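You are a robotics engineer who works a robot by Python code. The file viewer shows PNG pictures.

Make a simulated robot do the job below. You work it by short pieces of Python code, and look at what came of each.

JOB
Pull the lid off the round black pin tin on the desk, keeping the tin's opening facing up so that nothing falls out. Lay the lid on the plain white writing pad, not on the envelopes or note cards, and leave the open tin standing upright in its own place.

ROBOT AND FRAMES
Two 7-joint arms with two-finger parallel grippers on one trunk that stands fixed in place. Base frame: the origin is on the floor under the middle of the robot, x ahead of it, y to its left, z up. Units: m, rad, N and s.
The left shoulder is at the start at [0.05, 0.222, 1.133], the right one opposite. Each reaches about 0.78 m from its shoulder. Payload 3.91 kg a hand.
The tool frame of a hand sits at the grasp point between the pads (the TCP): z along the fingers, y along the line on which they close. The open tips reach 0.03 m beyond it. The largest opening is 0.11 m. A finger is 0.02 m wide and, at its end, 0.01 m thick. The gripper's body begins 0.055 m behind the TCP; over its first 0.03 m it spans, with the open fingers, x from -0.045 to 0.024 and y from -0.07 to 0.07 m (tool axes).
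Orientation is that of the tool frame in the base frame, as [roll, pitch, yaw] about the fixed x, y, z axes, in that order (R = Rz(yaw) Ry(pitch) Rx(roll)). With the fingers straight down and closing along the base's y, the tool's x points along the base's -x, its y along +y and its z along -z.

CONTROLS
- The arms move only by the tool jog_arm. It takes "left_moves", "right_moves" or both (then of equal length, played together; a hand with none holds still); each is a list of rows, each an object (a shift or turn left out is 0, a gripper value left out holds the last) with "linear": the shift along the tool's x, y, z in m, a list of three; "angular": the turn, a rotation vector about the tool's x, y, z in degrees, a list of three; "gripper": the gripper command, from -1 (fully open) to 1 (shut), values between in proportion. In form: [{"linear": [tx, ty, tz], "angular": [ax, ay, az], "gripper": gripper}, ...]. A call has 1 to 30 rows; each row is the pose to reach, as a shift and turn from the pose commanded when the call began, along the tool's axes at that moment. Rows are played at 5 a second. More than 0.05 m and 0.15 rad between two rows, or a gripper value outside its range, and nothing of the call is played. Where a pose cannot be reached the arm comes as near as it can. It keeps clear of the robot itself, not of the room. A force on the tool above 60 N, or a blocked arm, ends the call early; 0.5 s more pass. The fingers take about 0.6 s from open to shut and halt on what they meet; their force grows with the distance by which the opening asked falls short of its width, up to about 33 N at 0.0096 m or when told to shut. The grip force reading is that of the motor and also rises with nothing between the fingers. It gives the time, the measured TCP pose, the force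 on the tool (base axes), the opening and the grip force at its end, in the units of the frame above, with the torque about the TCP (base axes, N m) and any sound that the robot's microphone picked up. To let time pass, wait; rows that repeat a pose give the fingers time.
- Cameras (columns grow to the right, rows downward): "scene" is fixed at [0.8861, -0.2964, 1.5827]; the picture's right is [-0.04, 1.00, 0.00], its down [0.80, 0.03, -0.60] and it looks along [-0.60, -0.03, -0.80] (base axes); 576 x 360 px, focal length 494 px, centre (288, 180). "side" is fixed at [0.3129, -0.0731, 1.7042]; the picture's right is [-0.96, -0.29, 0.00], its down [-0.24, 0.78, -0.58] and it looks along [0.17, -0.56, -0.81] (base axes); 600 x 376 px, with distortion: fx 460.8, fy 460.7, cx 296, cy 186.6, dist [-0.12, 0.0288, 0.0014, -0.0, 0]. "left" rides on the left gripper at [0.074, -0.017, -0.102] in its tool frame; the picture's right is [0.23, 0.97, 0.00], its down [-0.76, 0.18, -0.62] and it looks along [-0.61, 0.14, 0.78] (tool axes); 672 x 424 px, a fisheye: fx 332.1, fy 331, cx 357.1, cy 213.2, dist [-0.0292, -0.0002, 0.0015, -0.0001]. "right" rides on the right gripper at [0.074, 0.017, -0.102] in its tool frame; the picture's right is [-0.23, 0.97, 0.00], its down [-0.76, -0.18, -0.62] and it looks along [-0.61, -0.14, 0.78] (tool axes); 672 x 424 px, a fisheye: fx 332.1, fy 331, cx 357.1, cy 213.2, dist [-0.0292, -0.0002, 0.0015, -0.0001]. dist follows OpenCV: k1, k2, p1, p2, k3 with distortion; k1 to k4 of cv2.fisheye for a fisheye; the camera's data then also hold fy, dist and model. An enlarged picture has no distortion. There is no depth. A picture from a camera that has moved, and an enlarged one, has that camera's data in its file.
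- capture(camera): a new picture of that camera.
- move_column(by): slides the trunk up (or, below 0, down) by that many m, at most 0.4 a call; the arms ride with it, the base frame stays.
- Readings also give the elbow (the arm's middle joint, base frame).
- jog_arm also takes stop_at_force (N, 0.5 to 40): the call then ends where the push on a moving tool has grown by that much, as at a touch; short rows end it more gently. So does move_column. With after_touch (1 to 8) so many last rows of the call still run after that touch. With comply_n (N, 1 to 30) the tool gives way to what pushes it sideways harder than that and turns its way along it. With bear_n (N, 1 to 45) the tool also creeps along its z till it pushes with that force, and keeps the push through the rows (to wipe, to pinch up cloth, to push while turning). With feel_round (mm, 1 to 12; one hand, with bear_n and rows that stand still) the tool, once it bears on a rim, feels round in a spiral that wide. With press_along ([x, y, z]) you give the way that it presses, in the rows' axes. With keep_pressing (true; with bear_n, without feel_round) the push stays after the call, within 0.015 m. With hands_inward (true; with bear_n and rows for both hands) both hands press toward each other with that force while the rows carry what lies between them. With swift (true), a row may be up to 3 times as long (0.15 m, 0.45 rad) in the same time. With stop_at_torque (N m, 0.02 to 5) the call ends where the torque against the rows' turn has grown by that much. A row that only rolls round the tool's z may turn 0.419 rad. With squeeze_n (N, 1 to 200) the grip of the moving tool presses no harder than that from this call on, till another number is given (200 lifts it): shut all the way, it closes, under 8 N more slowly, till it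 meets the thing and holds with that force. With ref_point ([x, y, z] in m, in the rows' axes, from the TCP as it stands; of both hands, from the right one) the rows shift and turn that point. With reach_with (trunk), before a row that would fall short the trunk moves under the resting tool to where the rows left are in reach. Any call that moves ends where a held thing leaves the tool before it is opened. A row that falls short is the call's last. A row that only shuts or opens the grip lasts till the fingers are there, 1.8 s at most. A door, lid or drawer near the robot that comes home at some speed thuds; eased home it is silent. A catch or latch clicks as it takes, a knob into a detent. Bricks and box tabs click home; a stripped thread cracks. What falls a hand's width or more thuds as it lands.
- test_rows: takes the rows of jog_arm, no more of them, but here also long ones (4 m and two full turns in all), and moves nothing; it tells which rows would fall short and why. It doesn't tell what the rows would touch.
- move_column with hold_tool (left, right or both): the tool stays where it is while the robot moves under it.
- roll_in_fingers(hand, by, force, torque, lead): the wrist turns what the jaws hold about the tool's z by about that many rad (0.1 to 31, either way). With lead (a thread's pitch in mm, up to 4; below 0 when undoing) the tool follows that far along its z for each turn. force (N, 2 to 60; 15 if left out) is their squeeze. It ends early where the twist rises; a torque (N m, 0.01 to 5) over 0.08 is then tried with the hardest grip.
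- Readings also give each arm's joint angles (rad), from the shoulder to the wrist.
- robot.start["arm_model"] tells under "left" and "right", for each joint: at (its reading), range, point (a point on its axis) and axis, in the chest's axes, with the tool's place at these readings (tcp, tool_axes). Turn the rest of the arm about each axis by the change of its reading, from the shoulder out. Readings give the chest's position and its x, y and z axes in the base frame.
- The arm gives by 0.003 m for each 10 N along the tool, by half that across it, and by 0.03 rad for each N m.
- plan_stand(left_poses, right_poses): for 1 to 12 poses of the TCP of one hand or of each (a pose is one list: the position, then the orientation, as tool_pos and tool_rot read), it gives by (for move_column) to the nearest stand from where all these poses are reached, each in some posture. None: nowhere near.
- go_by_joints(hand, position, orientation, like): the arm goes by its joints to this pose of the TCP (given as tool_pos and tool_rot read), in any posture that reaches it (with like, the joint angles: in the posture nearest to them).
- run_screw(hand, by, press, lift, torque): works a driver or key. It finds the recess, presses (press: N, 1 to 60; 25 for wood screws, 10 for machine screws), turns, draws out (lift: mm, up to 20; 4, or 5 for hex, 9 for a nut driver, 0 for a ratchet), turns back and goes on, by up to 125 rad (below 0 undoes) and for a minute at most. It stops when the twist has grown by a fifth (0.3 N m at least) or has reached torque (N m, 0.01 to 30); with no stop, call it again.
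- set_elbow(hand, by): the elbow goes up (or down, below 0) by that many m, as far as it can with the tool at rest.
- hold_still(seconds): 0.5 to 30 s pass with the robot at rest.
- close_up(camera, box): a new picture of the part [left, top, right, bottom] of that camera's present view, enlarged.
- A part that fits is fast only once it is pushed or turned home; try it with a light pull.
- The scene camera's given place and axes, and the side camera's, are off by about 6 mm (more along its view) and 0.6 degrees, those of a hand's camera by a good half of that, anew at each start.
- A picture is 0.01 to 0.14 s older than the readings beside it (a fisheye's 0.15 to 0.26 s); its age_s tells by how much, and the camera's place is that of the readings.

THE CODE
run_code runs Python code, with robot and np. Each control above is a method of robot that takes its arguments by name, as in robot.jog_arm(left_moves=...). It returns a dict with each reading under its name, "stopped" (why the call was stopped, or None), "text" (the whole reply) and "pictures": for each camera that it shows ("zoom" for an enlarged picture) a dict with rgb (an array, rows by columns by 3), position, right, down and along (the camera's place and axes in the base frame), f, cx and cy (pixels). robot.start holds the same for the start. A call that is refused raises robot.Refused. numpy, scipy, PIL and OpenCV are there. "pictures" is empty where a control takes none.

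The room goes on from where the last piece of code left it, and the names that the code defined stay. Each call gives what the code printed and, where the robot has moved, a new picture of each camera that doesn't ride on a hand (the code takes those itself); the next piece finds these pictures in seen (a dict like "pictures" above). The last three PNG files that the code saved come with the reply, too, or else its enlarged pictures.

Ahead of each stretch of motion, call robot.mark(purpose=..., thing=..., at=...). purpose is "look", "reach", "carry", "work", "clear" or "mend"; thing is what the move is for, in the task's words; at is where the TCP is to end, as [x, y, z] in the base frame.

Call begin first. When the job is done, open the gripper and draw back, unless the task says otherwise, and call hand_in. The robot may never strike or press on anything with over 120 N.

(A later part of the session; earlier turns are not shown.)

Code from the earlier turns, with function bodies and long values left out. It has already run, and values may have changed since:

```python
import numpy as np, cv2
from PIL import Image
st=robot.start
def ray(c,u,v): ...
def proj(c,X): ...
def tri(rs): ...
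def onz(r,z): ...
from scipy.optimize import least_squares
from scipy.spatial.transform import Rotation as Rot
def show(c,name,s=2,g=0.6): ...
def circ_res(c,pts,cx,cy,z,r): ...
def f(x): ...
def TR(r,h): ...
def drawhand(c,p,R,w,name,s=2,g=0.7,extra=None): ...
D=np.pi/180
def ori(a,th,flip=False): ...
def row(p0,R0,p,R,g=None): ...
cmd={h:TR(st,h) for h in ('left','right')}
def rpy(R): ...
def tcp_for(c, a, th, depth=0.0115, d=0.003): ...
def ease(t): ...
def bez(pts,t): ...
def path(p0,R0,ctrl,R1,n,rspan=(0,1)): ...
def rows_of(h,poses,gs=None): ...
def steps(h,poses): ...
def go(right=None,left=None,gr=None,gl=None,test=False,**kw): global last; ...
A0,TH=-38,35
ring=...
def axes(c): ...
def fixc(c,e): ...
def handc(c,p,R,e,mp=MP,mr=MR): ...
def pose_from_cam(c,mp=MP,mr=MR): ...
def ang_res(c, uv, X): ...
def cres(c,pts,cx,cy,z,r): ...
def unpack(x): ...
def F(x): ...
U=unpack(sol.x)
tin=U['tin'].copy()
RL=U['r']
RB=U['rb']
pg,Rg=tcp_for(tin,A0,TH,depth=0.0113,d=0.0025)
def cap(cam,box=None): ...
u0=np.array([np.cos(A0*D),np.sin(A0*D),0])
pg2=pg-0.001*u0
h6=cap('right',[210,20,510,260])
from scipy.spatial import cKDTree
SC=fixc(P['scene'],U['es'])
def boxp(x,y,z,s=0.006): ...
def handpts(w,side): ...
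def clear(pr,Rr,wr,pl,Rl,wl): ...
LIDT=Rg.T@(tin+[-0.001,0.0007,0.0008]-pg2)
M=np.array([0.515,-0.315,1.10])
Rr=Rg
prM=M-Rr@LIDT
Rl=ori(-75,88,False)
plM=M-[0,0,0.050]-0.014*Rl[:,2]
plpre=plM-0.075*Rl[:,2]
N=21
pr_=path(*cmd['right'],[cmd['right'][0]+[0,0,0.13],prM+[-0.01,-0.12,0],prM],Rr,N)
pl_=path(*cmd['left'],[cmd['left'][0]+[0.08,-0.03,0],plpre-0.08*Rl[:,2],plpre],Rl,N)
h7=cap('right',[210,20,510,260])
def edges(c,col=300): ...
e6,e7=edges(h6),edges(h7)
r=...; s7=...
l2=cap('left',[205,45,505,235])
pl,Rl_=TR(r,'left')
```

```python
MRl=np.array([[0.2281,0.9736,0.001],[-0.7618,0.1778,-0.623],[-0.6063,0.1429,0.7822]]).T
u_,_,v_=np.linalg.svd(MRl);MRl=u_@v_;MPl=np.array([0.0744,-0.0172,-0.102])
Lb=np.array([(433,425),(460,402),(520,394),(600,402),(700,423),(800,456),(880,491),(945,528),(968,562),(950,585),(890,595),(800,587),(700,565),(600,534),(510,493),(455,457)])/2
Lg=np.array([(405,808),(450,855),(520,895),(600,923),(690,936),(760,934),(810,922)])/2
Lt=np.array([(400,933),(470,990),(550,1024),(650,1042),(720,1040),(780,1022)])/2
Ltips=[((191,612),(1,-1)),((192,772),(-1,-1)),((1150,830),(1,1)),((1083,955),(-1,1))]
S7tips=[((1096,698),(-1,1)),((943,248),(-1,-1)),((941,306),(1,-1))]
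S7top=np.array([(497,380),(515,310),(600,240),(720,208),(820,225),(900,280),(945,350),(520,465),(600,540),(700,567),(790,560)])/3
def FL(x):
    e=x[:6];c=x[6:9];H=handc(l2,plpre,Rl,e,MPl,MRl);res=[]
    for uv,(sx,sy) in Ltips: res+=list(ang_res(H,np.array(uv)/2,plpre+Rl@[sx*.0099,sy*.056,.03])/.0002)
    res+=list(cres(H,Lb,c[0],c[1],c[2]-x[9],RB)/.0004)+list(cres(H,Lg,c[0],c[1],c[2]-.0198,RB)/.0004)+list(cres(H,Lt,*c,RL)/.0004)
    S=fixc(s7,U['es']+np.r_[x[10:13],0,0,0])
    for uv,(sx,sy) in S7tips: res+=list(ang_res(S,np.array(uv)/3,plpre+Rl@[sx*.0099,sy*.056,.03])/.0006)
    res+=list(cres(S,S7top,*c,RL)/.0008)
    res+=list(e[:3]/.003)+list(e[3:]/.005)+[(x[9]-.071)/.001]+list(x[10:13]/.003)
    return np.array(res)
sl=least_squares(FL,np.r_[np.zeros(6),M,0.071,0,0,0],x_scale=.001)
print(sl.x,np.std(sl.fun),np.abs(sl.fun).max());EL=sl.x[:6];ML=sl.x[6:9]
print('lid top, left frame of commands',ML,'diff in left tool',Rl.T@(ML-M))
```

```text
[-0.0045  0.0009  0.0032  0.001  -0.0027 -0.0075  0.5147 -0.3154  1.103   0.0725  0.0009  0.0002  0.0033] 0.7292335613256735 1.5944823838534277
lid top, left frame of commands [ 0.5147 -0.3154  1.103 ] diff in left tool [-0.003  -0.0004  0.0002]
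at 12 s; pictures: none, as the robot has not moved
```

```python
plM=ML-[0,0,0.051]-0.013*Rl[:,2]
pl_=path(*cmd['left'],[plM],Rl,7)
robot.mark(purpose='reach',thing='body of the black pin tin',at=[float(v) for v in plM])
r=go(left=pl_+[pl_[-1]]*3,gl=[-1]*6+[-0.85,-0.6,-0.35,1]);rL=r
h9=cap('right',[210,20,510,260]);print(edges(h9))
s8=cap('scene',[220,110,400,270]);show(s8,'s8.png',2,0.7);show(h9,'h9.png',1)
l3=cap('left');show(l3,'l3.png',2,0.7)
```

```text
time: 14.6
left_tool_pos: [0.5105, -0.3038, 1.051]
left_tool_rot: [3.137, 1.537, 1.827]
left_force: [-0.4, -0.2, 0.9]
left_mean force: [-0.13, -0.24, 0.13]
left_ft_torque: [0.01, -0.01, -0.02]
left_width: 0.0771
left_finger_force: 32.1
left_joint angles: [1.473, -0.234, -1.717, 0.93, -2.431, -0.185, -2.297]
left_elbow: [0.333, 0.134, 1.1026]
right_tool_pos: [0.506, -0.3091, 1.1178]
right_tool_rot: [3.139, 0.61, 2.478]
right_force: [0.2, 0.2, -1.5]
right_mean force: [0.05, -0.03, -1.45]
right_ft_torque: [0.03, -0.02, -0.02]
right_width: 0.085
right_finger_force: 33.3
right_joint angles: [-0.607, 2.395, 0.747, 1.796, 1.578, -1.312, 1.504]
right_elbow: [0.1922, -0.4165, 1.3123]
left joints allow a turn about the tool's z of: [1.047, -5.585]
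trunk travel left (down, up): [-0.375, 0.107]
chest position: [0.0002, 0.0006, 1.1332]
chest axes: [[1.0, 0.0, -0.0001], [0.0, 1.0, 0.0001], [0.0001, -0.0001, 1.0]]
[45, 234, 334]
at 15 s; pictures: scene, side, s8.png, h9.png, l3.png
```

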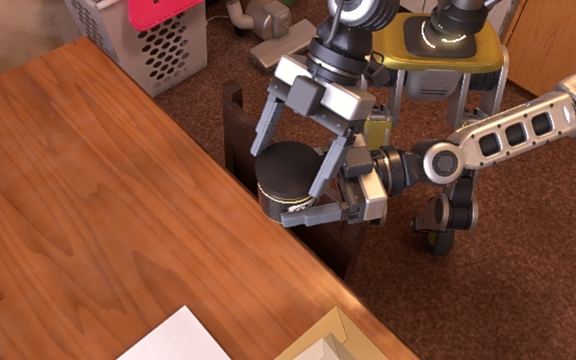

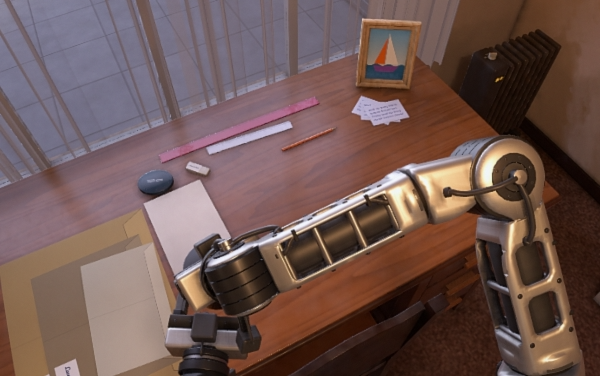

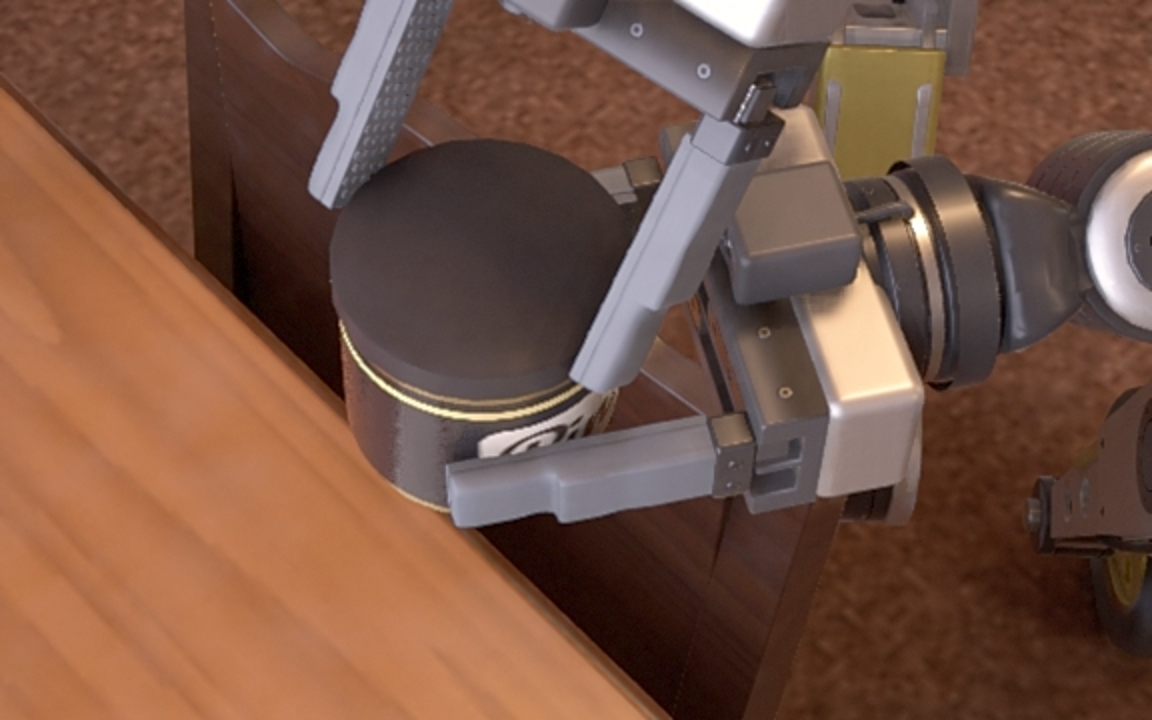

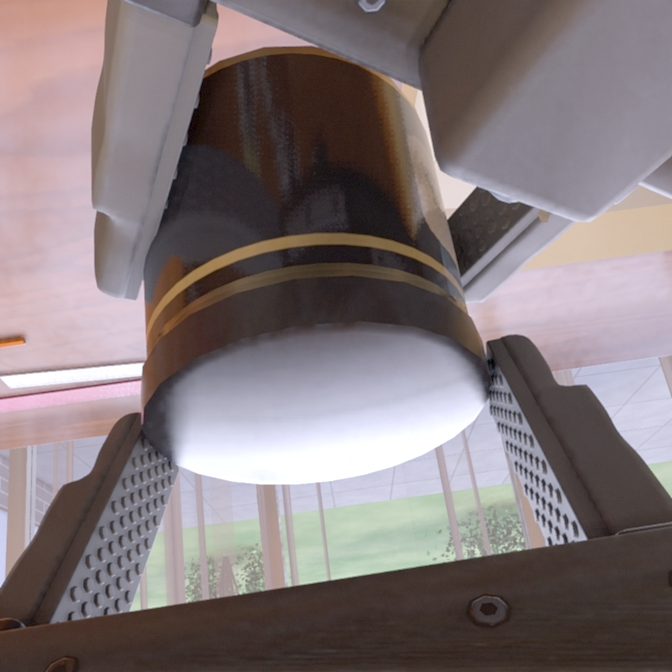

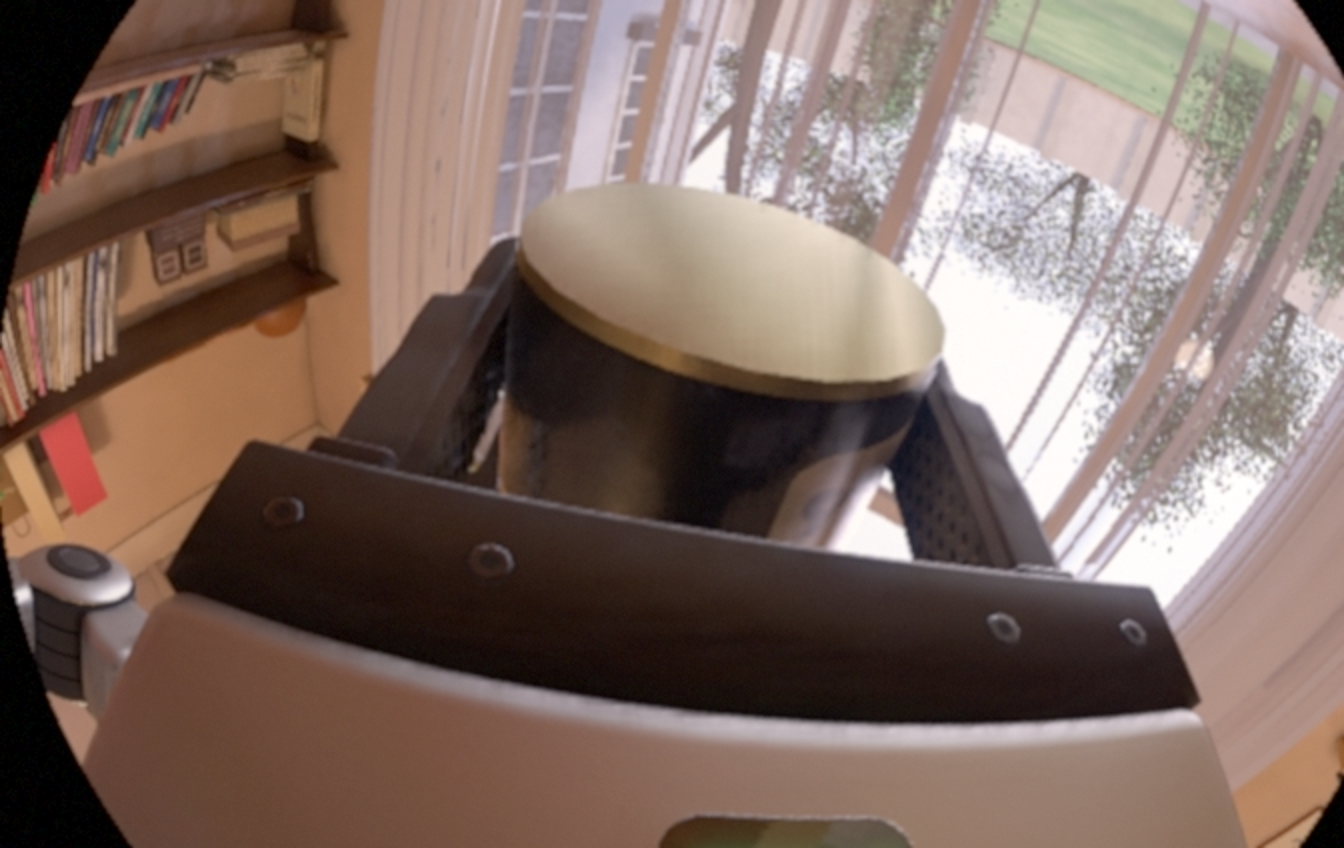

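```python
zs=[0.001,0.003,0.005,0.007,0.009,0.0115,0.014,0.017,0.021,0.026,0.031,0.035]
robot.mark(purpose='work',thing='lid of the black pin tin',at=[float(v) for v in prM+[0,0,zs[-1]]])
r=go(right=[(prM+[0,0,z],Rr) for z in zs]);rP=r
h10=cap('right',[210,20,510,260]);show(h10,'h10.png',2,0.7)
s9=cap('scene',[220,110,400,270]);show(s9,'s9.png',2,0.7)
l4=cap('left');show(l4,'l4.png',1,0.7)
```

```text
time: 17.3
left_tool_pos: [0.5104, -0.3037, 1.0509]
left_tool_rot: [-3.139, 1.537, 1.833]
left_force: [0.3, -0.3, -0.5]
left_ft_torque: [0.01, -0.04, 0.01]
left_width: 0.0771
left_finger_force: 32.9
left_joint angles: [1.473, -0.234, -1.717, 0.93, -2.431, -0.185, -2.297]
left_elbow: [0.333, 0.134, 1.1026]
right_tool_pos: [0.5078, -0.3099, 1.1526]
right_tool_rot: [-3.14, 0.612, 2.478]
right_force: [-0.6, -0.6, -1.0]
right_ft_torque: [-0.04, 0.01, 0.02]
right_width: 0.085
right_finger_force: 32.4
right_joint angles: [-0.581, 2.405, 0.801, 1.726, 1.628, -1.381, 1.429]
right_elbow: [0.1895, -0.4111, 1.3161]
right joints allow a turn about the tool's z of: [1.571, -4.363]
trunk travel left (down, up): [-0.375, 0.107]
chest position: [0.0001, 0.0007, 1.133]
chest axes: [[1.0, 0.0, 0.0], [0.0, 1.0, -0.0001], [0.0, 0.0001, 1.0]]
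heard: pop
at 17 s; pictures: scene, side, h10.png, s9.png, l4.png
```

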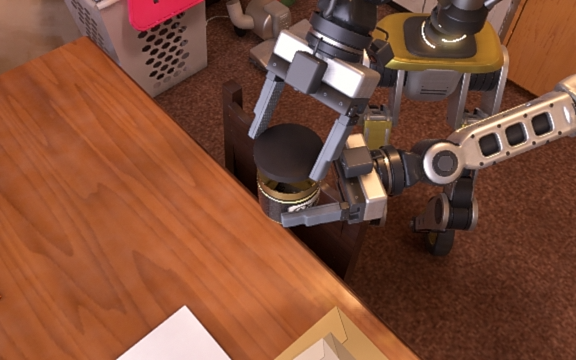

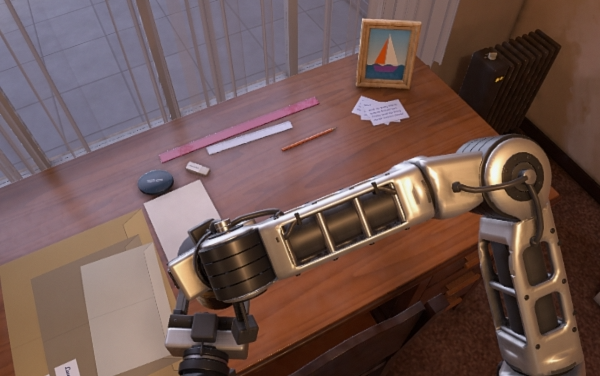

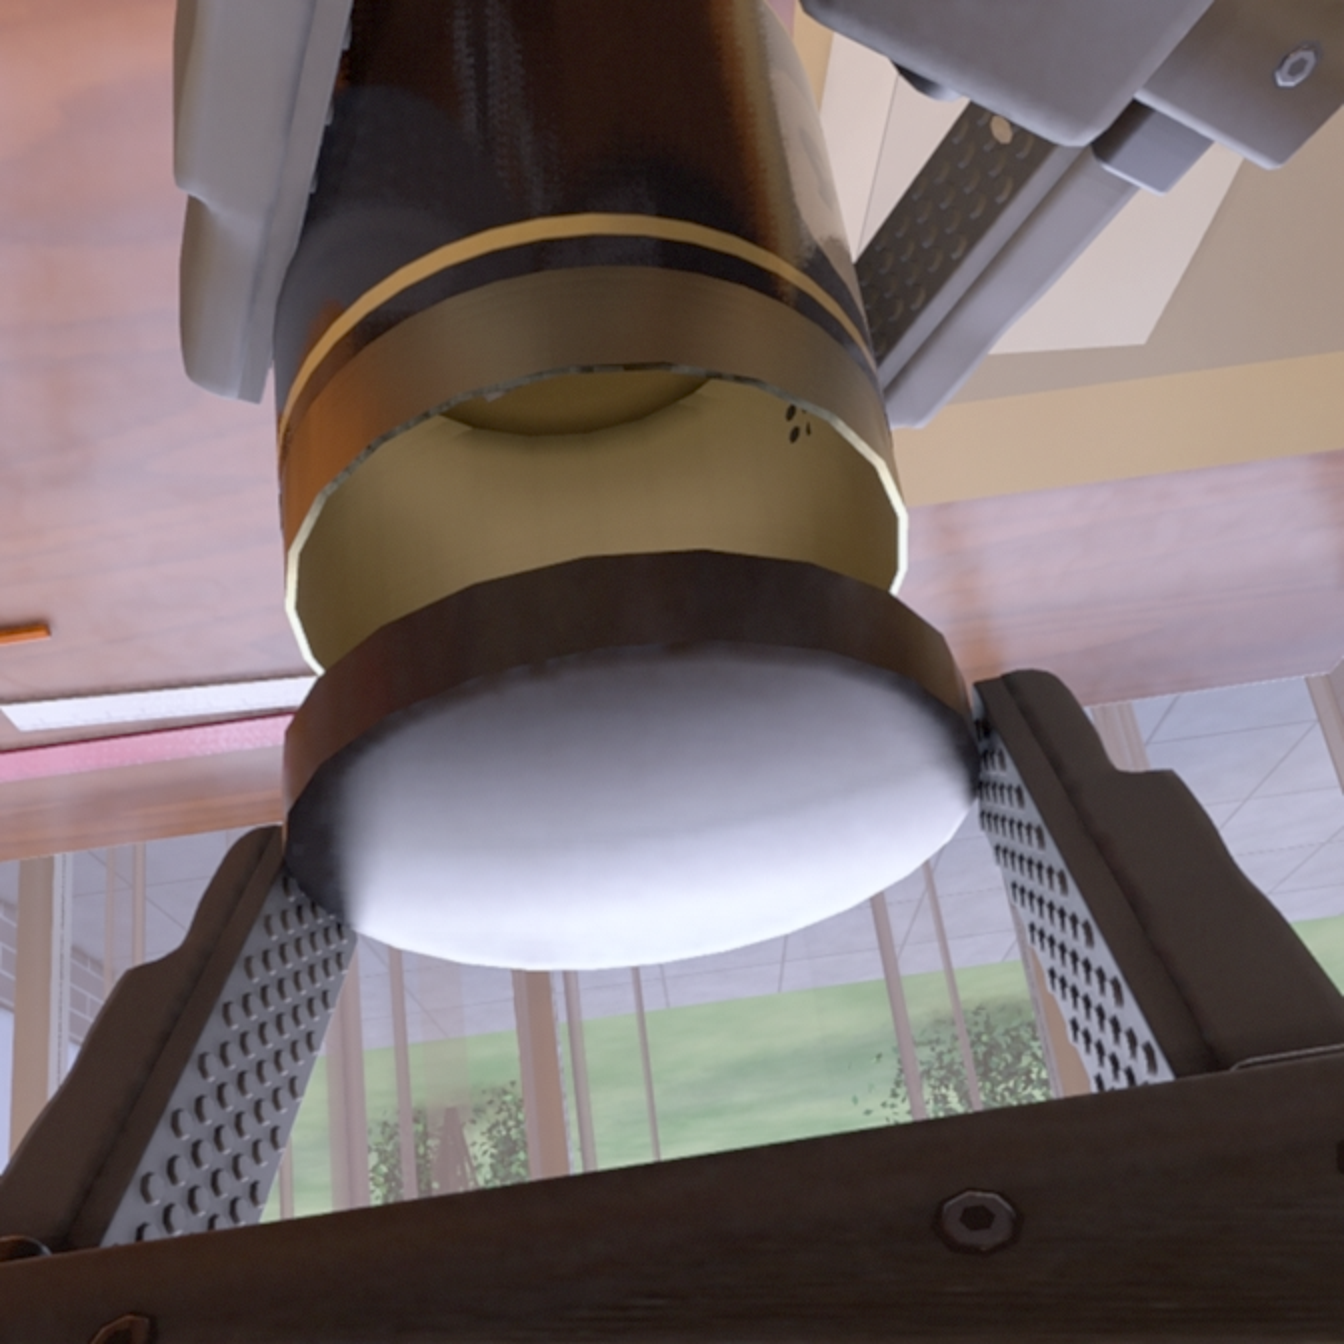

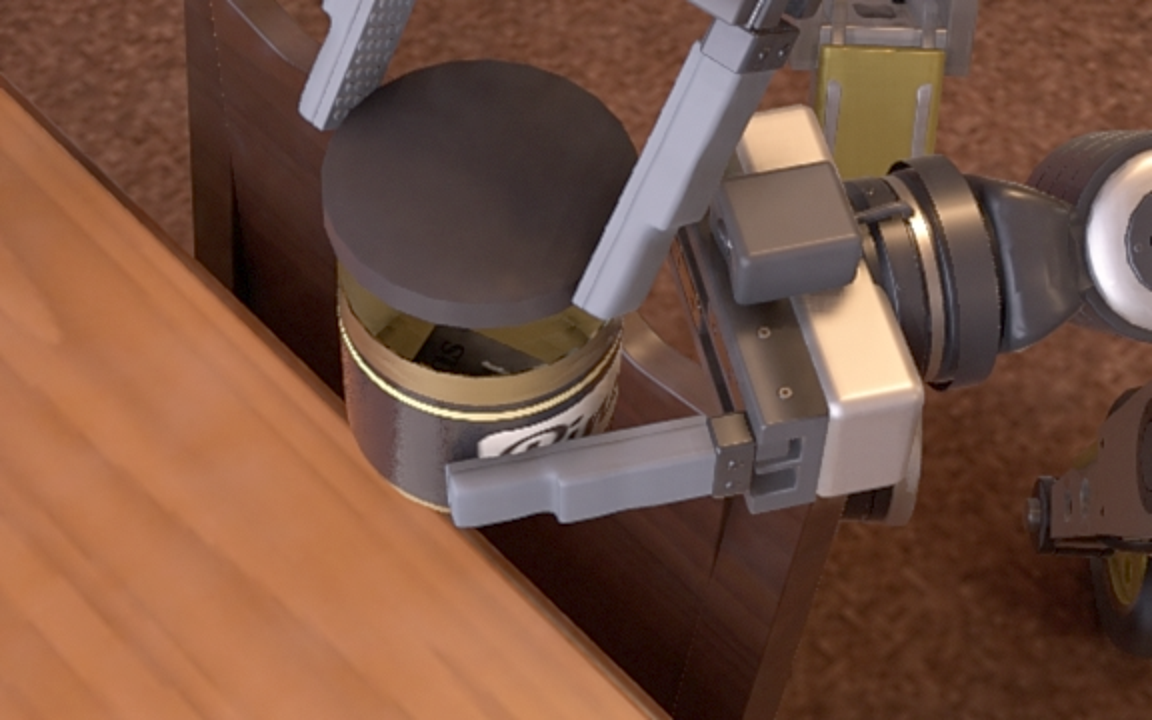

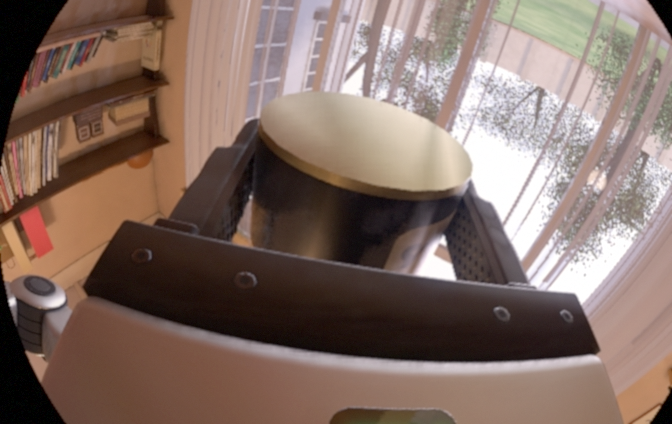

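```python
pad=U['pad'];e1=(pad[3]+pad[2]-pad[0]-pad[1]);e1/=np.linalg.norm(e1);e2=(pad[1]-pad[0]);e2/=np.linalg.norm(e2)
TINL=Rl.T@(ML-plM)   # former lid-top centre in the left tool frame
def tinpts(c):
    return np.concatenate([ring(c,RB,dz) for dz in np.linspace(-0.072,0,10)])
def arm_clear(pr,Rr_,pts,wr=.085):
    S=np.array([0.05,-0.222,1.133]);W=pr-0.19*Rr_[:,2];d=np.linalg.norm(W-S);n=(W-S)/d;d=min(d,0.586)
    a=(0.298**2-0.289**2+d*d)/(2*d);h=np.sqrt(max(0.298**2-a*a,0))
    up=np.array([0,0,1.])-n*n[2];up/=np.linalg.norm(up);outw=np.cross(n,up);T=cKDTree(pts);m=1
    for sw in (20,50,80,110):
        E=S+a*n+h*(np.cos(sw*D)*up+np.sin(sw*D)*outw)
        m=min(m,T.query(np.linspace(E,W,30))[0].min()-0.05)
    lidc=pr+Rr_@LIDT
    return min(m,T.query(np.r_[handpts(wr,'right')@Rr_.T+pr,ring(lidc,RL,-0.01)])[0].min())
def leftpts(p,R): return np.r_[handpts(.078,'left')@R.T+p,tinpts(p+R@TINL)]
for din in (0.060,0.066,0.072):
    c=(pad[0]+pad[1])/2+din*e1-0.005*e2;Rp=ori(-24,TH);pp_=np.r_[c,U['zp']+0.012]-Rp@LIDT
    r_=robot.test_rows(right_moves=[row(*cmd['right'],pp_+[0,0,0.15],Rp),row(*cmd['right'],pp_+[0,0,0.03],Rp),row(*cmd['right'],pp_-[0,0,0.004],Rp)])
    print(din,c,pp_,r_['text'][:150])
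c=(pad[0]+pad[1])/2+0.066*e1-0.005*e2;pP=np.r_[c,U['zp']+0.013]-Rp@LIDT
N=18
p0=cmd['right'][0]
pr_=path(*cmd['right'],[p0+[0.10,-0.12,0.02],pP+[0,0,0.22],pP+[0,0,0.012]],Rp,N)
for sh in ([0,0,0],[0.01,0.04,0],[0.015,0.06,0]):
    pl_=path(*cmd['left'],[plM+sh],Rl,10);pl_+= [pl_[-1]]*(N-10)
    print(sh,[round(float(arm_clear(*a,leftpts(*b))),3) for a,b in zip(pr_,pl_)])
t=go(right=pr_,left=pl_,test=True)
```

```text
0.06 [ 0.6626 -0.481 ] [ 0.6523 -0.4763  0.8033] right hand would fall short: row 1, 2, 3 (row 1: joint 1, 2 at its end (1 is at the shoulder); short by 0.004 m and 0.0 rad; another posture of the ar
0.066 [ 0.6669 -0.4852] [ 0.6566 -0.4805  0.8033] right hand would fall short: row 1, 2, 3 (row 1: joint 1, 2 at its end (1 is at the shoulder); short by 0.009 m and 0.0 rad; another posture of the ar
0.072 [ 0.6712 -0.4894] [ 0.6609 -0.4847  0.8033] right hand would fall short: row 1, 2, 3 (row 1: joint 1, 2 at its end (1 is at the shoulder); short by 0.015 m and 0.017 rad; another posture of the 
[0, 0, 0] [0.021, 0.022, 0.023, 0.021, 0.014, 0.034, 0.016, 0.001, 0.0, 0.002, 0.007, 0.008, 0.009, 0.011, 0.008, 0.008, 0.008, 0.008]
[0.01, 0.04, 0] [0.02, 0.021, 0.022, 0.021, 0.023, 0.039, 0.016, 0.007, 0.018, 0.031, 0.041, 0.048, 0.05, 0.052, 0.049, 0.049, 0.049, 0.049]
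[0.015, 0.06, 0] [0.02, 0.022, 0.022, 0.021, 0.029, 0.039, 0.017, 0.025, 0.038, 0.051, 0.061, 0.069, 0.071, 0.072, 0.07, 0.07, 0.07, 0.07]
steps [('right', array([0.039, 0.02 ])), ('left', array([0.009, 0.   ]))]
right hand would fall short: row 12, 13, 14, 15, 16, 17, 18 (row 12: joint 1, 2 at its end (1 is at the shoulder); short by 0.013 m and 0.0 rad; another posture of the arm reaches the last pose; with reach_with the robot looks for a place from which the rows are in reach)
at 17 s; pictures: scene, side
```

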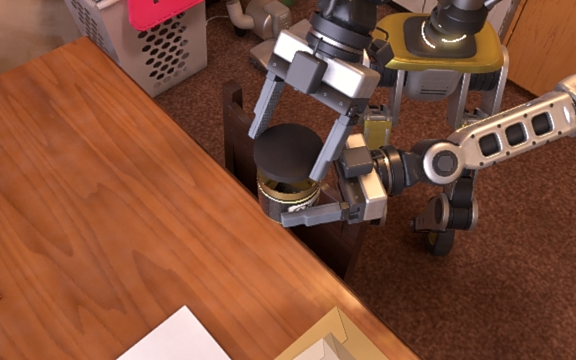

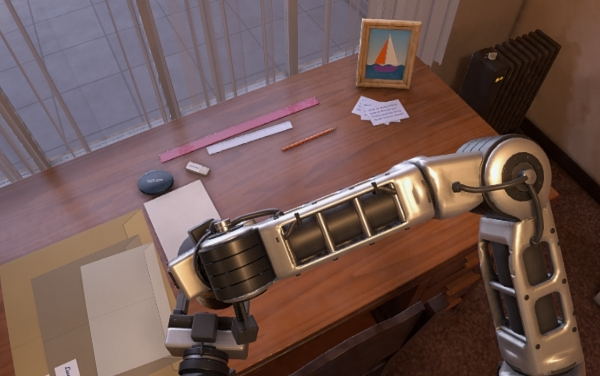

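```python
AM=st['arm_model']
def fk(h,q,chest=(0,0,1.133)):
    m=AM[h];R=np.eye(3);t=np.zeros(3);pts=[]
    for i in range(7):
        a=np.array(m['axis'][i]);a=a/np.linalg.norm(a);p=np.array(m['point'][i]);pts.append(R@p+t)
        Ri=Rot.from_rotvec(a*(q[i]-m['at'][i])).as_matrix();t=t+R@(p-Ri@p);R=R@Ri
    return R@np.array(m['tcp'])+t+chest,R@np.array(m['tool_axes']).T,np.array(pts)+chest
def ik(h,p,R,q0,chest=(0,0,1.133),w=0.002):
    lo,hi=np.array(AM[h]['range']).T
    def f(q):
        a,b,_=fk(h,q,chest);return np.r_[(a-p),0.2*Rot.from_matrix(R.T@b).as_rotvec(),w*(q-q0)]
    s=least_squares(f,np.clip(q0,lo+0.04,hi-0.04),bounds=(lo+0.03,hi-0.03));return s.x,np.linalg.norm(s.fun[:6])
qR=np.array(rP['right_joint angles']);print(fk('right',qR)[0],rP['right_tool_pos'])
for dz in (0,-0.1,-0.15,-0.2,-0.25):
    q,e=ik('right',pP,Rp,qR,(0,0,1.133+dz));print(dz,q,round(e,4),fk('right',q,(0,0,1.133+dz))[2][3])
qo=np.array([qR[0]+np.pi,np.pi-qR[1],qR[2]-np.pi,*qR[3:]]);print('other',qo,fk('right',qo)[0])
q,e=ik('right',pP,Rp,np.array([1.4,0.5,-2.0,0.5,1.3,-0.8,1.4]));print(q,e,fk('right',q)[2][3])
print(robot.plan_stand(right_poses=[list(pP)+rpy(Rp)]))
for via in ([0.42,-0.55,1.05],[0.41,-0.53,1.10],[0.44,-0.56,0.98],[0.46,-0.5,1.08],[0.40,-0.50,1.15]):
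    r_=robot.test_rows(right_moves=[row(*cmd['right'],via,Rg),row(*cmd['right'],pP+[0,0,0.08],Rp),row(*cmd['right'],pP,Rp)])
    print(via,r_['text'][:260])
```

```text
[ 0.5075 -0.3091  1.1531] [0.5078, -0.3099, 1.1526]
0 [-1.1219  2.5356  0.0796  1.2893  1.6398 -0.1423  1.2195] 0.0934 [ 0.2798 -0.3905  1.2216]
-0.1 [-1.1219  2.5356  0.2037  1.0944  2.149  -0.342   0.6469] 0.0328 [ 0.2809 -0.3884  1.1225]
-0.15 [-1.1219  2.5356  0.3037  0.9627  2.2247 -0.5173  0.5073] 0.0116 [ 0.2817 -0.3868  1.0734]
-0.2 [-1.1218  2.5087  0.4904  0.8438  2.1356 -0.7245  0.4518] 0.0002 [ 0.2789 -0.3907  1.0237]
-0.25 [-1.1219  2.4488  0.7778  0.7947  1.9029 -0.9201  0.4525] 0.0001 [ 0.2706 -0.4015  0.9734]
other [ 2.5606  0.7366 -2.3406  1.726   1.628  -1.381   1.429 ] [ 0.5075 -0.3091  1.153 ]
[ 1.3048  0.6246 -1.8085  0.5099  1.5341 -0.6185  0.4651] 0.00010182322247837065 [ 0.2926 -0.3805  1.0619]
{'stopped': None, 'text': 'by: -0.1', 'by': -0.1, 'pictures': {}}
[0.42, -0.55, 1.05] right hand would fall short: row 2, 3 (row 2: joint 1, 2 at its end (1 is at the shoulder); short by 0.043 m and 0.035 rad; another posture of the arm reaches the last pose; with reach_with the robot looks for a place from which the rows are in reach)
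[0.41, -0.53, 1.1] right hand would fall short: row 2, 3 (row 2: joint 1, 2 at its end (1 is at the shoulder); short by 0.041 m and 0.035 rad; another posture of the arm reaches the last pose; with reach_with the robot looks for a place from which the rows are in reach)
[0.44, -0.56, 0.98] right hand would fall short: row 2, 3 (row 2: joint 1, 2 at its end (1 is at the shoulder); short by 0.047 m and 0.052 rad; another posture of the arm reaches the last pose; with reach_with the robot looks for a place from which the rows are in reach)
[0.46, -0.5, 1.08] right hand would fall short: row 2, 3 (row 2: joint 1, 2 at its end (1 is at the shoulder); short by 0.042 m and 0.035 rad; another posture of the arm reaches the last pose; with reach_with the robot looks for a place from which the rows are in reach)
[0.4, -0.5, 1.15] right hand would fall short: row 2, 3 (row 2: joint 1, 2 at its end (1 is at the shoulder); short by 0.041 m and 0.035 rad; another posture of the arm reaches the last pose; with reach_with the robot looks for a place from which the rows are in reach)
at 17 s; pictures: scene, side
```

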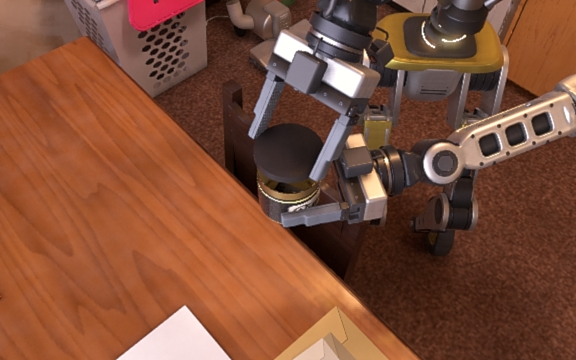

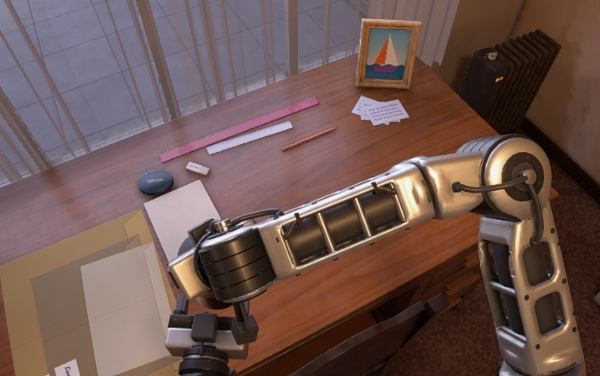

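```python
plB=plM+[0.012,0.06,0.0]
qL=np.array(rP['left_joint angles']);q=qL
for dz in (0,-0.06,-0.12,-0.18,-0.21):
    q,e=ik('left',plB,Rl,q,(0,0,1.133+dz));print(dz,q,round(e,4),fk('left',q,(0,0,1.133+dz))[2][3])
# chair's top edge from the scene picture, on the plane through both posts
pA,pB=np.array([0.152,-0.450]),np.array([0.412,-0.195]);nn=np.array([pB[1]-pA[1],pA[0]-pB[0],0])
chair=[]
for uv in [(690,255),(705,315),(790,385),(850,410),(910,480),(975,560),(1040,600),(1092,590)]:
    o,d=ray(SC,uv[0]/3,uv[1]/3);chair.append(o+d*((np.r_[pA,0]-o)@nn)/(d@nn))
chair=np.array(chair);print(chair)
ch=np.concatenate([np.linspace(a,b,10) for a,b in zip(chair[:-1],chair[1:])])
c=(pad[0]+pad[1])/2+0.068*e1-0.005*e2;Rp=ori(-20,TH);pP=np.r_[c,U['zp']+0.013]-Rp@LIDT
for dz in (-0.15,-0.18,-0.2):
    q,e=ik('right',pP,Rp,qR,(0,0,1.133+dz));J=fk('right',q,(0,0,1.133+dz))[2]
    arm=np.r_[np.linspace(J[1],J[3],20),np.linspace(J[3],J[5],20)]
    print(dz,round(e,4),q,'axis to chair',cKDTree(ch).query(arm)[0].min().round(3),'axis to left',cKDTree(leftpts(plB,Rl)).query(arm)[0].min().round(3))
DZ=0.185
pH=pP+[0,0,DZ+0.012];N=13
pr_=path(*cmd['right'],[p0+[0.06,-0.11,0.015],pH+[-0.005,0,0.12],pH],Rp,N)
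pl_=path(*cmd['left'],[plB],Rl,9);pl_+= [pl_[-1]]*(N-9)
print([round(float(arm_clear(*a,leftpts(*b))),3) for a,b in zip(pr_,pl_)])
t=go(right=pr_,left=pl_,test=True)
r_=robot.test_rows(right_moves=[row(*cmd['right'],pH,Rp),row(*cmd['right'],pH-[0,0,0.016],Rp)]);print(r_['text'])
```

```text
0 [ 1.4847 -0.0252 -1.7071  1.1398 -2.4363 -0.1829 -2.3119] 0.0 [0.3456 0.195  1.1047]
-0.06 [ 1.6506 -0.0181 -1.743   1.1759 -2.3828 -0.1608 -2.1988] 0.0 [0.3465 0.1972 1.0932]
-0.12 [ 1.8383 -0.0321 -1.818   1.1629 -2.3321 -0.1882 -2.0445] 0.0 [0.3376 0.1933 1.0867]
-0.18 [ 2.03   -0.0704 -1.9254  1.0998 -2.304  -0.2618 -1.8419] 0.0 [0.318  0.1826 1.0777]
-0.21 [ 2.1192 -0.0996 -1.9875  1.0474 -2.2991 -0.3136 -1.7267] 0.0 [0.3054 0.1745 1.0695]
[[ 0.1495 -0.4524  0.8898]
 [ 0.1566 -0.4454  0.8407]
 [ 0.2231 -0.3803  0.8455]
 [ 0.2667 -0.3375  0.8727]
 [ 0.3075 -0.2975  0.8555]
 [ 0.3509 -0.2549  0.8332]
 [ 0.3897 -0.2169  0.8494]
 [ 0.4139 -0.1931  0.8974]]
-0.15 0.0118 [-1.1219  2.5356  0.2742  0.9472  2.3611 -0.4938  0.3332] axis to chair 0.182 axis to left 0.145
-0.18 0.0028 [-1.1219  2.5356  0.3467  0.8593  2.3537 -0.6152  0.2899] axis to chair 0.154 axis to left 0.147
-0.2 0.0003 [-1.1219  2.5071  0.462   0.824   2.2444 -0.7034  0.3067] axis to chair 0.136 axis to left 0.151
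[0.021, 0.022, 0.023, 0.025, 0.053, 0.051, 0.053, 0.069, 0.079, 0.086, 0.091, 0.094, 0.095]
steps [('right', array([0.037, 0.036])), ('left', array([0.01, 0.  ]))]
every row is in reach
every row is in reach
at 17 s; pictures: scene, side
```

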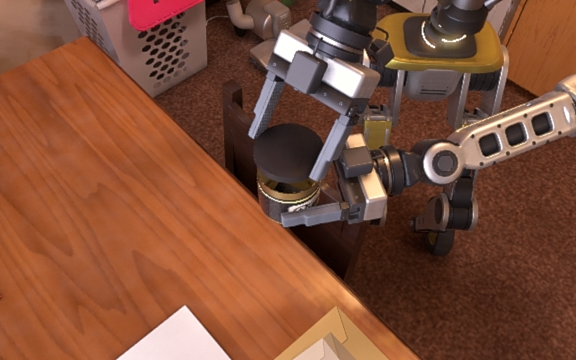

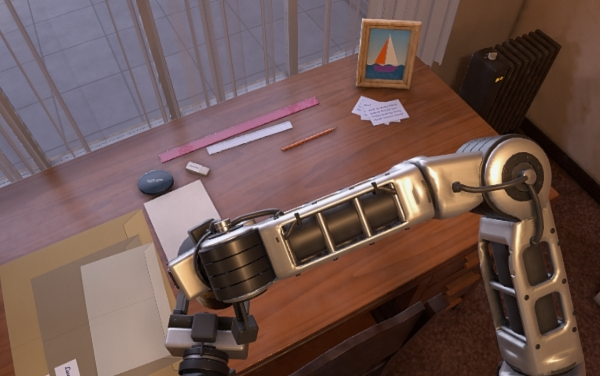

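```python
DZ=0.195;pH=pP+[0,0,DZ+0.014]
pr_=path(*cmd['right'],[p0+[0.06,-0.11,0.015],pH+[-0.005,0,0.11],pH],Rp,N)
t=go(right=pr_,left=pl_,test=True)
if 'every row' in t['text']:
    robot.mark(purpose='carry',thing='lid, to the white writing pad',at=[float(v) for v in pP])
    r=go(right=pr_,left=pl_);print(pH,plB)
    h11=cap('right');show(h11,'h11.png',2,0.8)
    s10=cap('scene',[240,130,420,290]);show(s10,'s10.png',2,0.6)
```

```text
steps [('right', array([0.036, 0.036])), ('left', array([0.01, 0.  ]))]
every row is in reach
time: 20.4
left_tool_pos: [0.5229, -0.2437, 1.0514]
left_tool_rot: [-3.134, 1.537, 1.838]
left_force: [0.8, -0.1, -0.9]
left_ft_torque: [0.01, -0.01, 0.04]
left_width: 0.0771
left_finger_force: 32.3
left_joint angles: [1.489, -0.03, -1.71, 1.134, -2.435, -0.187, -2.309]
left_elbow: [0.3486, 0.1927, 1.1038]
right_tool_pos: [0.6575, -0.4846, 1.0137]
right_tool_rot: [-3.137, 0.612, 2.794]
right_force: [0.5, -0.6, 0.9]
right_ft_torque: [0.01, 0.02, 0.01]
right_width: 0.0835
right_finger_force: 32.8
right_joint angles: [-1.152, 2.457, 0.644, 0.801, 2.068, -0.787, 0.337]
right_elbow: [0.2722, -0.4018, 1.2113]
left joints allow a turn about the tool's z of: [1.047, -5.585]
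right joints allow a turn about the tool's z of: [2.793, -3.316]
trunk travel left (down, up): [-0.375, 0.107]
chest position: [0.0009, -0.001, 1.1315]
chest axes: [[1.0, 0.0, -0.0001], [0.0, 1.0, -0.0003], [0.0001, 0.0003, 1.0]]
[ 0.6577 -0.4826  1.0133] [ 0.5233 -0.2429  1.0524]
at 20 s; pictures: scene, side, h11.png, s10.png
```

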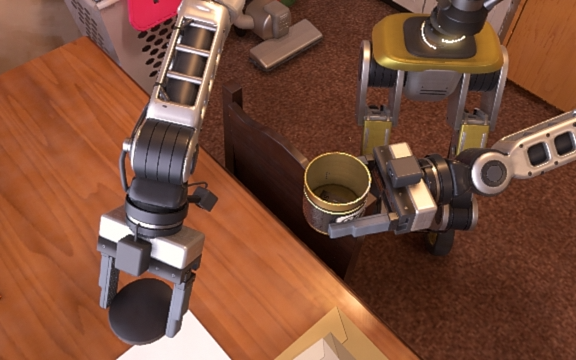

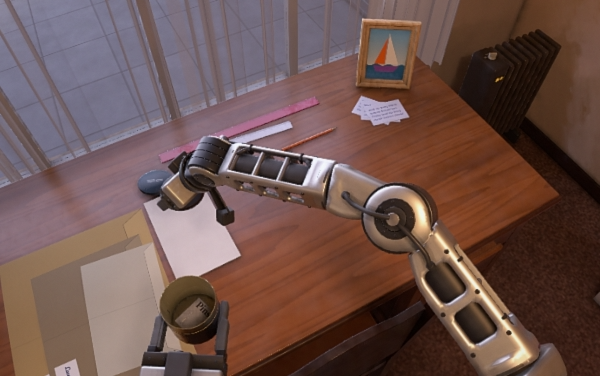

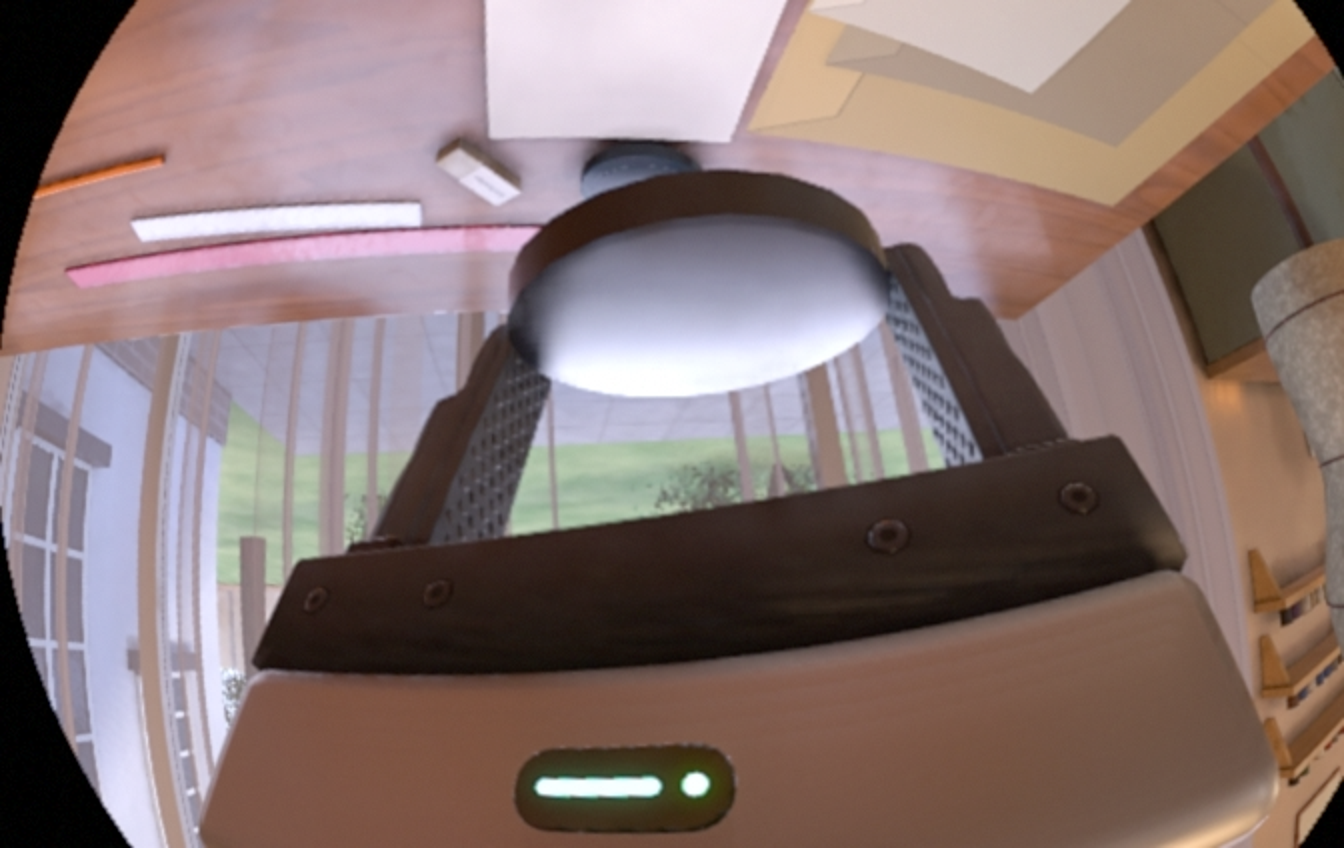

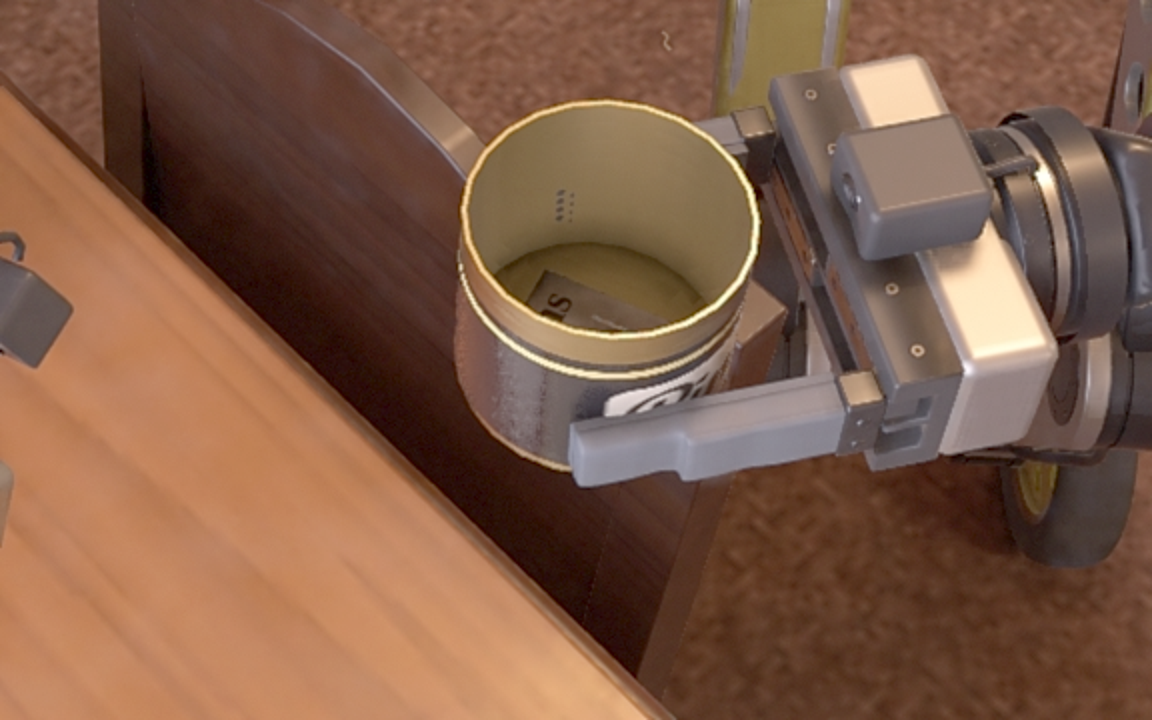

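```python
h12=cap('right',[210,20,510,260])
im=np.hstack([h10['rgb'][230:560],h12['rgb'][230:560]]);Image.fromarray((255*(im/255.)**0.7).astype(np.uint8)).save('cmp.png')
z3=cap('side',[150,265,240,350]);show(z3,'z3.png',2,0.6)
c11=handc(h11,*TR(r,'right'),U['eh'])
print(onz(ray(c11,490/2,136/2),U['zp']),onz(ray(c11,731/2,140/2),U['zp']),pad[3],pad[2])
```

```text
[ 0.7445 -0.6584  0.7731] [ 0.8482 -0.5493  0.7731] [ 0.7463 -0.6599] [ 0.8506 -0.5527]
at 20 s; pictures: cmp.png, z3.png
```

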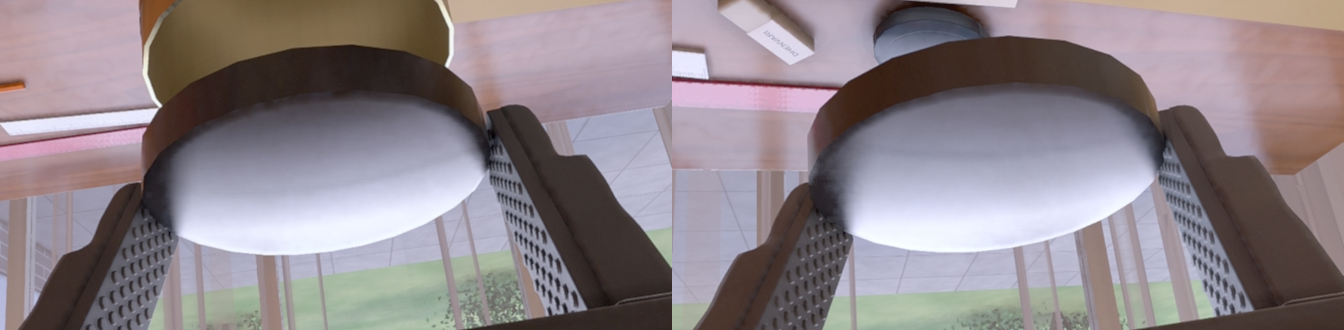

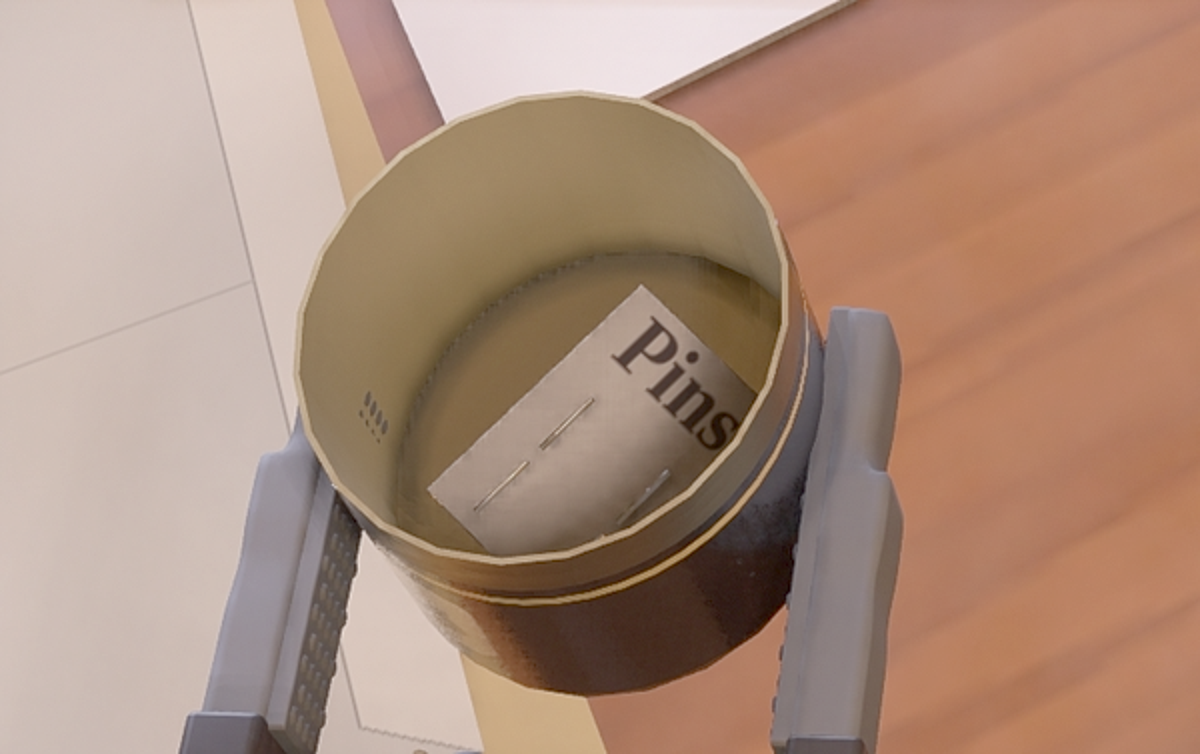

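```python
h13=cap('right',[210,20,510,260])
print('change since last picture',np.abs(h13['rgb'][250:500,130:500].astype(float)-h12['rgb'][250:500,130:500]).mean())
def lidfit(top,sk,c):
    Hc=handc(c,np.zeros(3),Rg,U['eh'])
    s=least_squares(lambda x:np.r_[cres(Hc,top,*x,RL),cres(Hc,sk,x[0],x[1],x[2]-.0099,RL)],Rg@LIDT,x_scale=.001);return s.x,np.std(s.fun)
o=np.array([0,230.])
a=lidfit(np.array([(143,190),(185,128),(250,103),(320,92),(400,94),(450,109),(488,140),(470,192),(420,228),(350,250),(280,255),(220,248)])+o,np.array([(157,105),(190,82),(240,61),(300,47),(350,45),(410,52),(450,72)])+o,h10)
o=np.array([-672,230.])
b=lidfit(np.array([(810,180),(850,122),(920,96),(990,84),(1070,86),(1120,100),(1162,135),(1143,188),(1092,225),(1022,247),(952,252),(892,246)])+o,np.array([(835,90),(880,65),(935,45),(1000,36),(1060,40),(1110,55),(1140,74)])+o,h12)
print(a,b,'shift along u, z',(b[0]-a[0])@u0,(b[0]-a[0])[2])
robot.mark(purpose='carry',thing='lid, to the white writing pad',at=[float(v) for v in pP])
r=robot.move_column(by=-DZ,hold_tool='left');last=r;print(r['text'])
h14=cap('right',[180,0,540,260]);show(h14,'h14.png',2,0.8)
z4=cap('side',[130,165,290,300]);show(z4,'z4.png',2,0.8)
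```

```text
change since last picture 4.808190990990991
(array([ 0.0071, -0.0057, -0.0171]), np.float64(0.0004322692252813036)) (array([ 0.0054, -0.0039, -0.0171]), np.float64(0.0003840817066534305)) shift along u, z -0.002415897455989515 5.7324285641299766e-05
time: 23.9
left_tool_pos: [0.5229, -0.2441, 1.0519]
left_tool_rot: [3.139, 1.538, 1.826]
left_force: [0.6, 1.0, -0.3]
left_ft_torque: [-0.01, -0.01, 0.01]
left_width: 0.0771
left_finger_force: 32.4
left_joint angles: [2.07, -0.087, -1.955, 1.072, -2.295, -0.288, -1.796]
left_elbow: [0.3142, 0.1783, 1.0732]
right_tool_pos: [0.6588, -0.4853, 0.8185]
right_tool_rot: [-3.14, 0.611, 2.792]
right_force: [-0.2, 0.0, -0.3]
right_ft_torque: [0.02, -0.02, 0.01]
right_width: 0.0835
right_finger_force: 33.5
right_joint angles: [-1.164, 2.457, 0.653, 0.798, 2.059, -0.784, 0.342]
right_elbow: [0.274, -0.4027, 1.0209]
trunk travel left (down, up): [-0.18, 0.302]
chest position: [0.0002, -0.0005, 0.9415]
chest axes: [[1.0, 0.0, -0.0002], [0.0, 1.0, 0.0001], [0.0002, -0.0001, 1.0]]
at 24 s; pictures: scene, side, h14.png, z4.png
```

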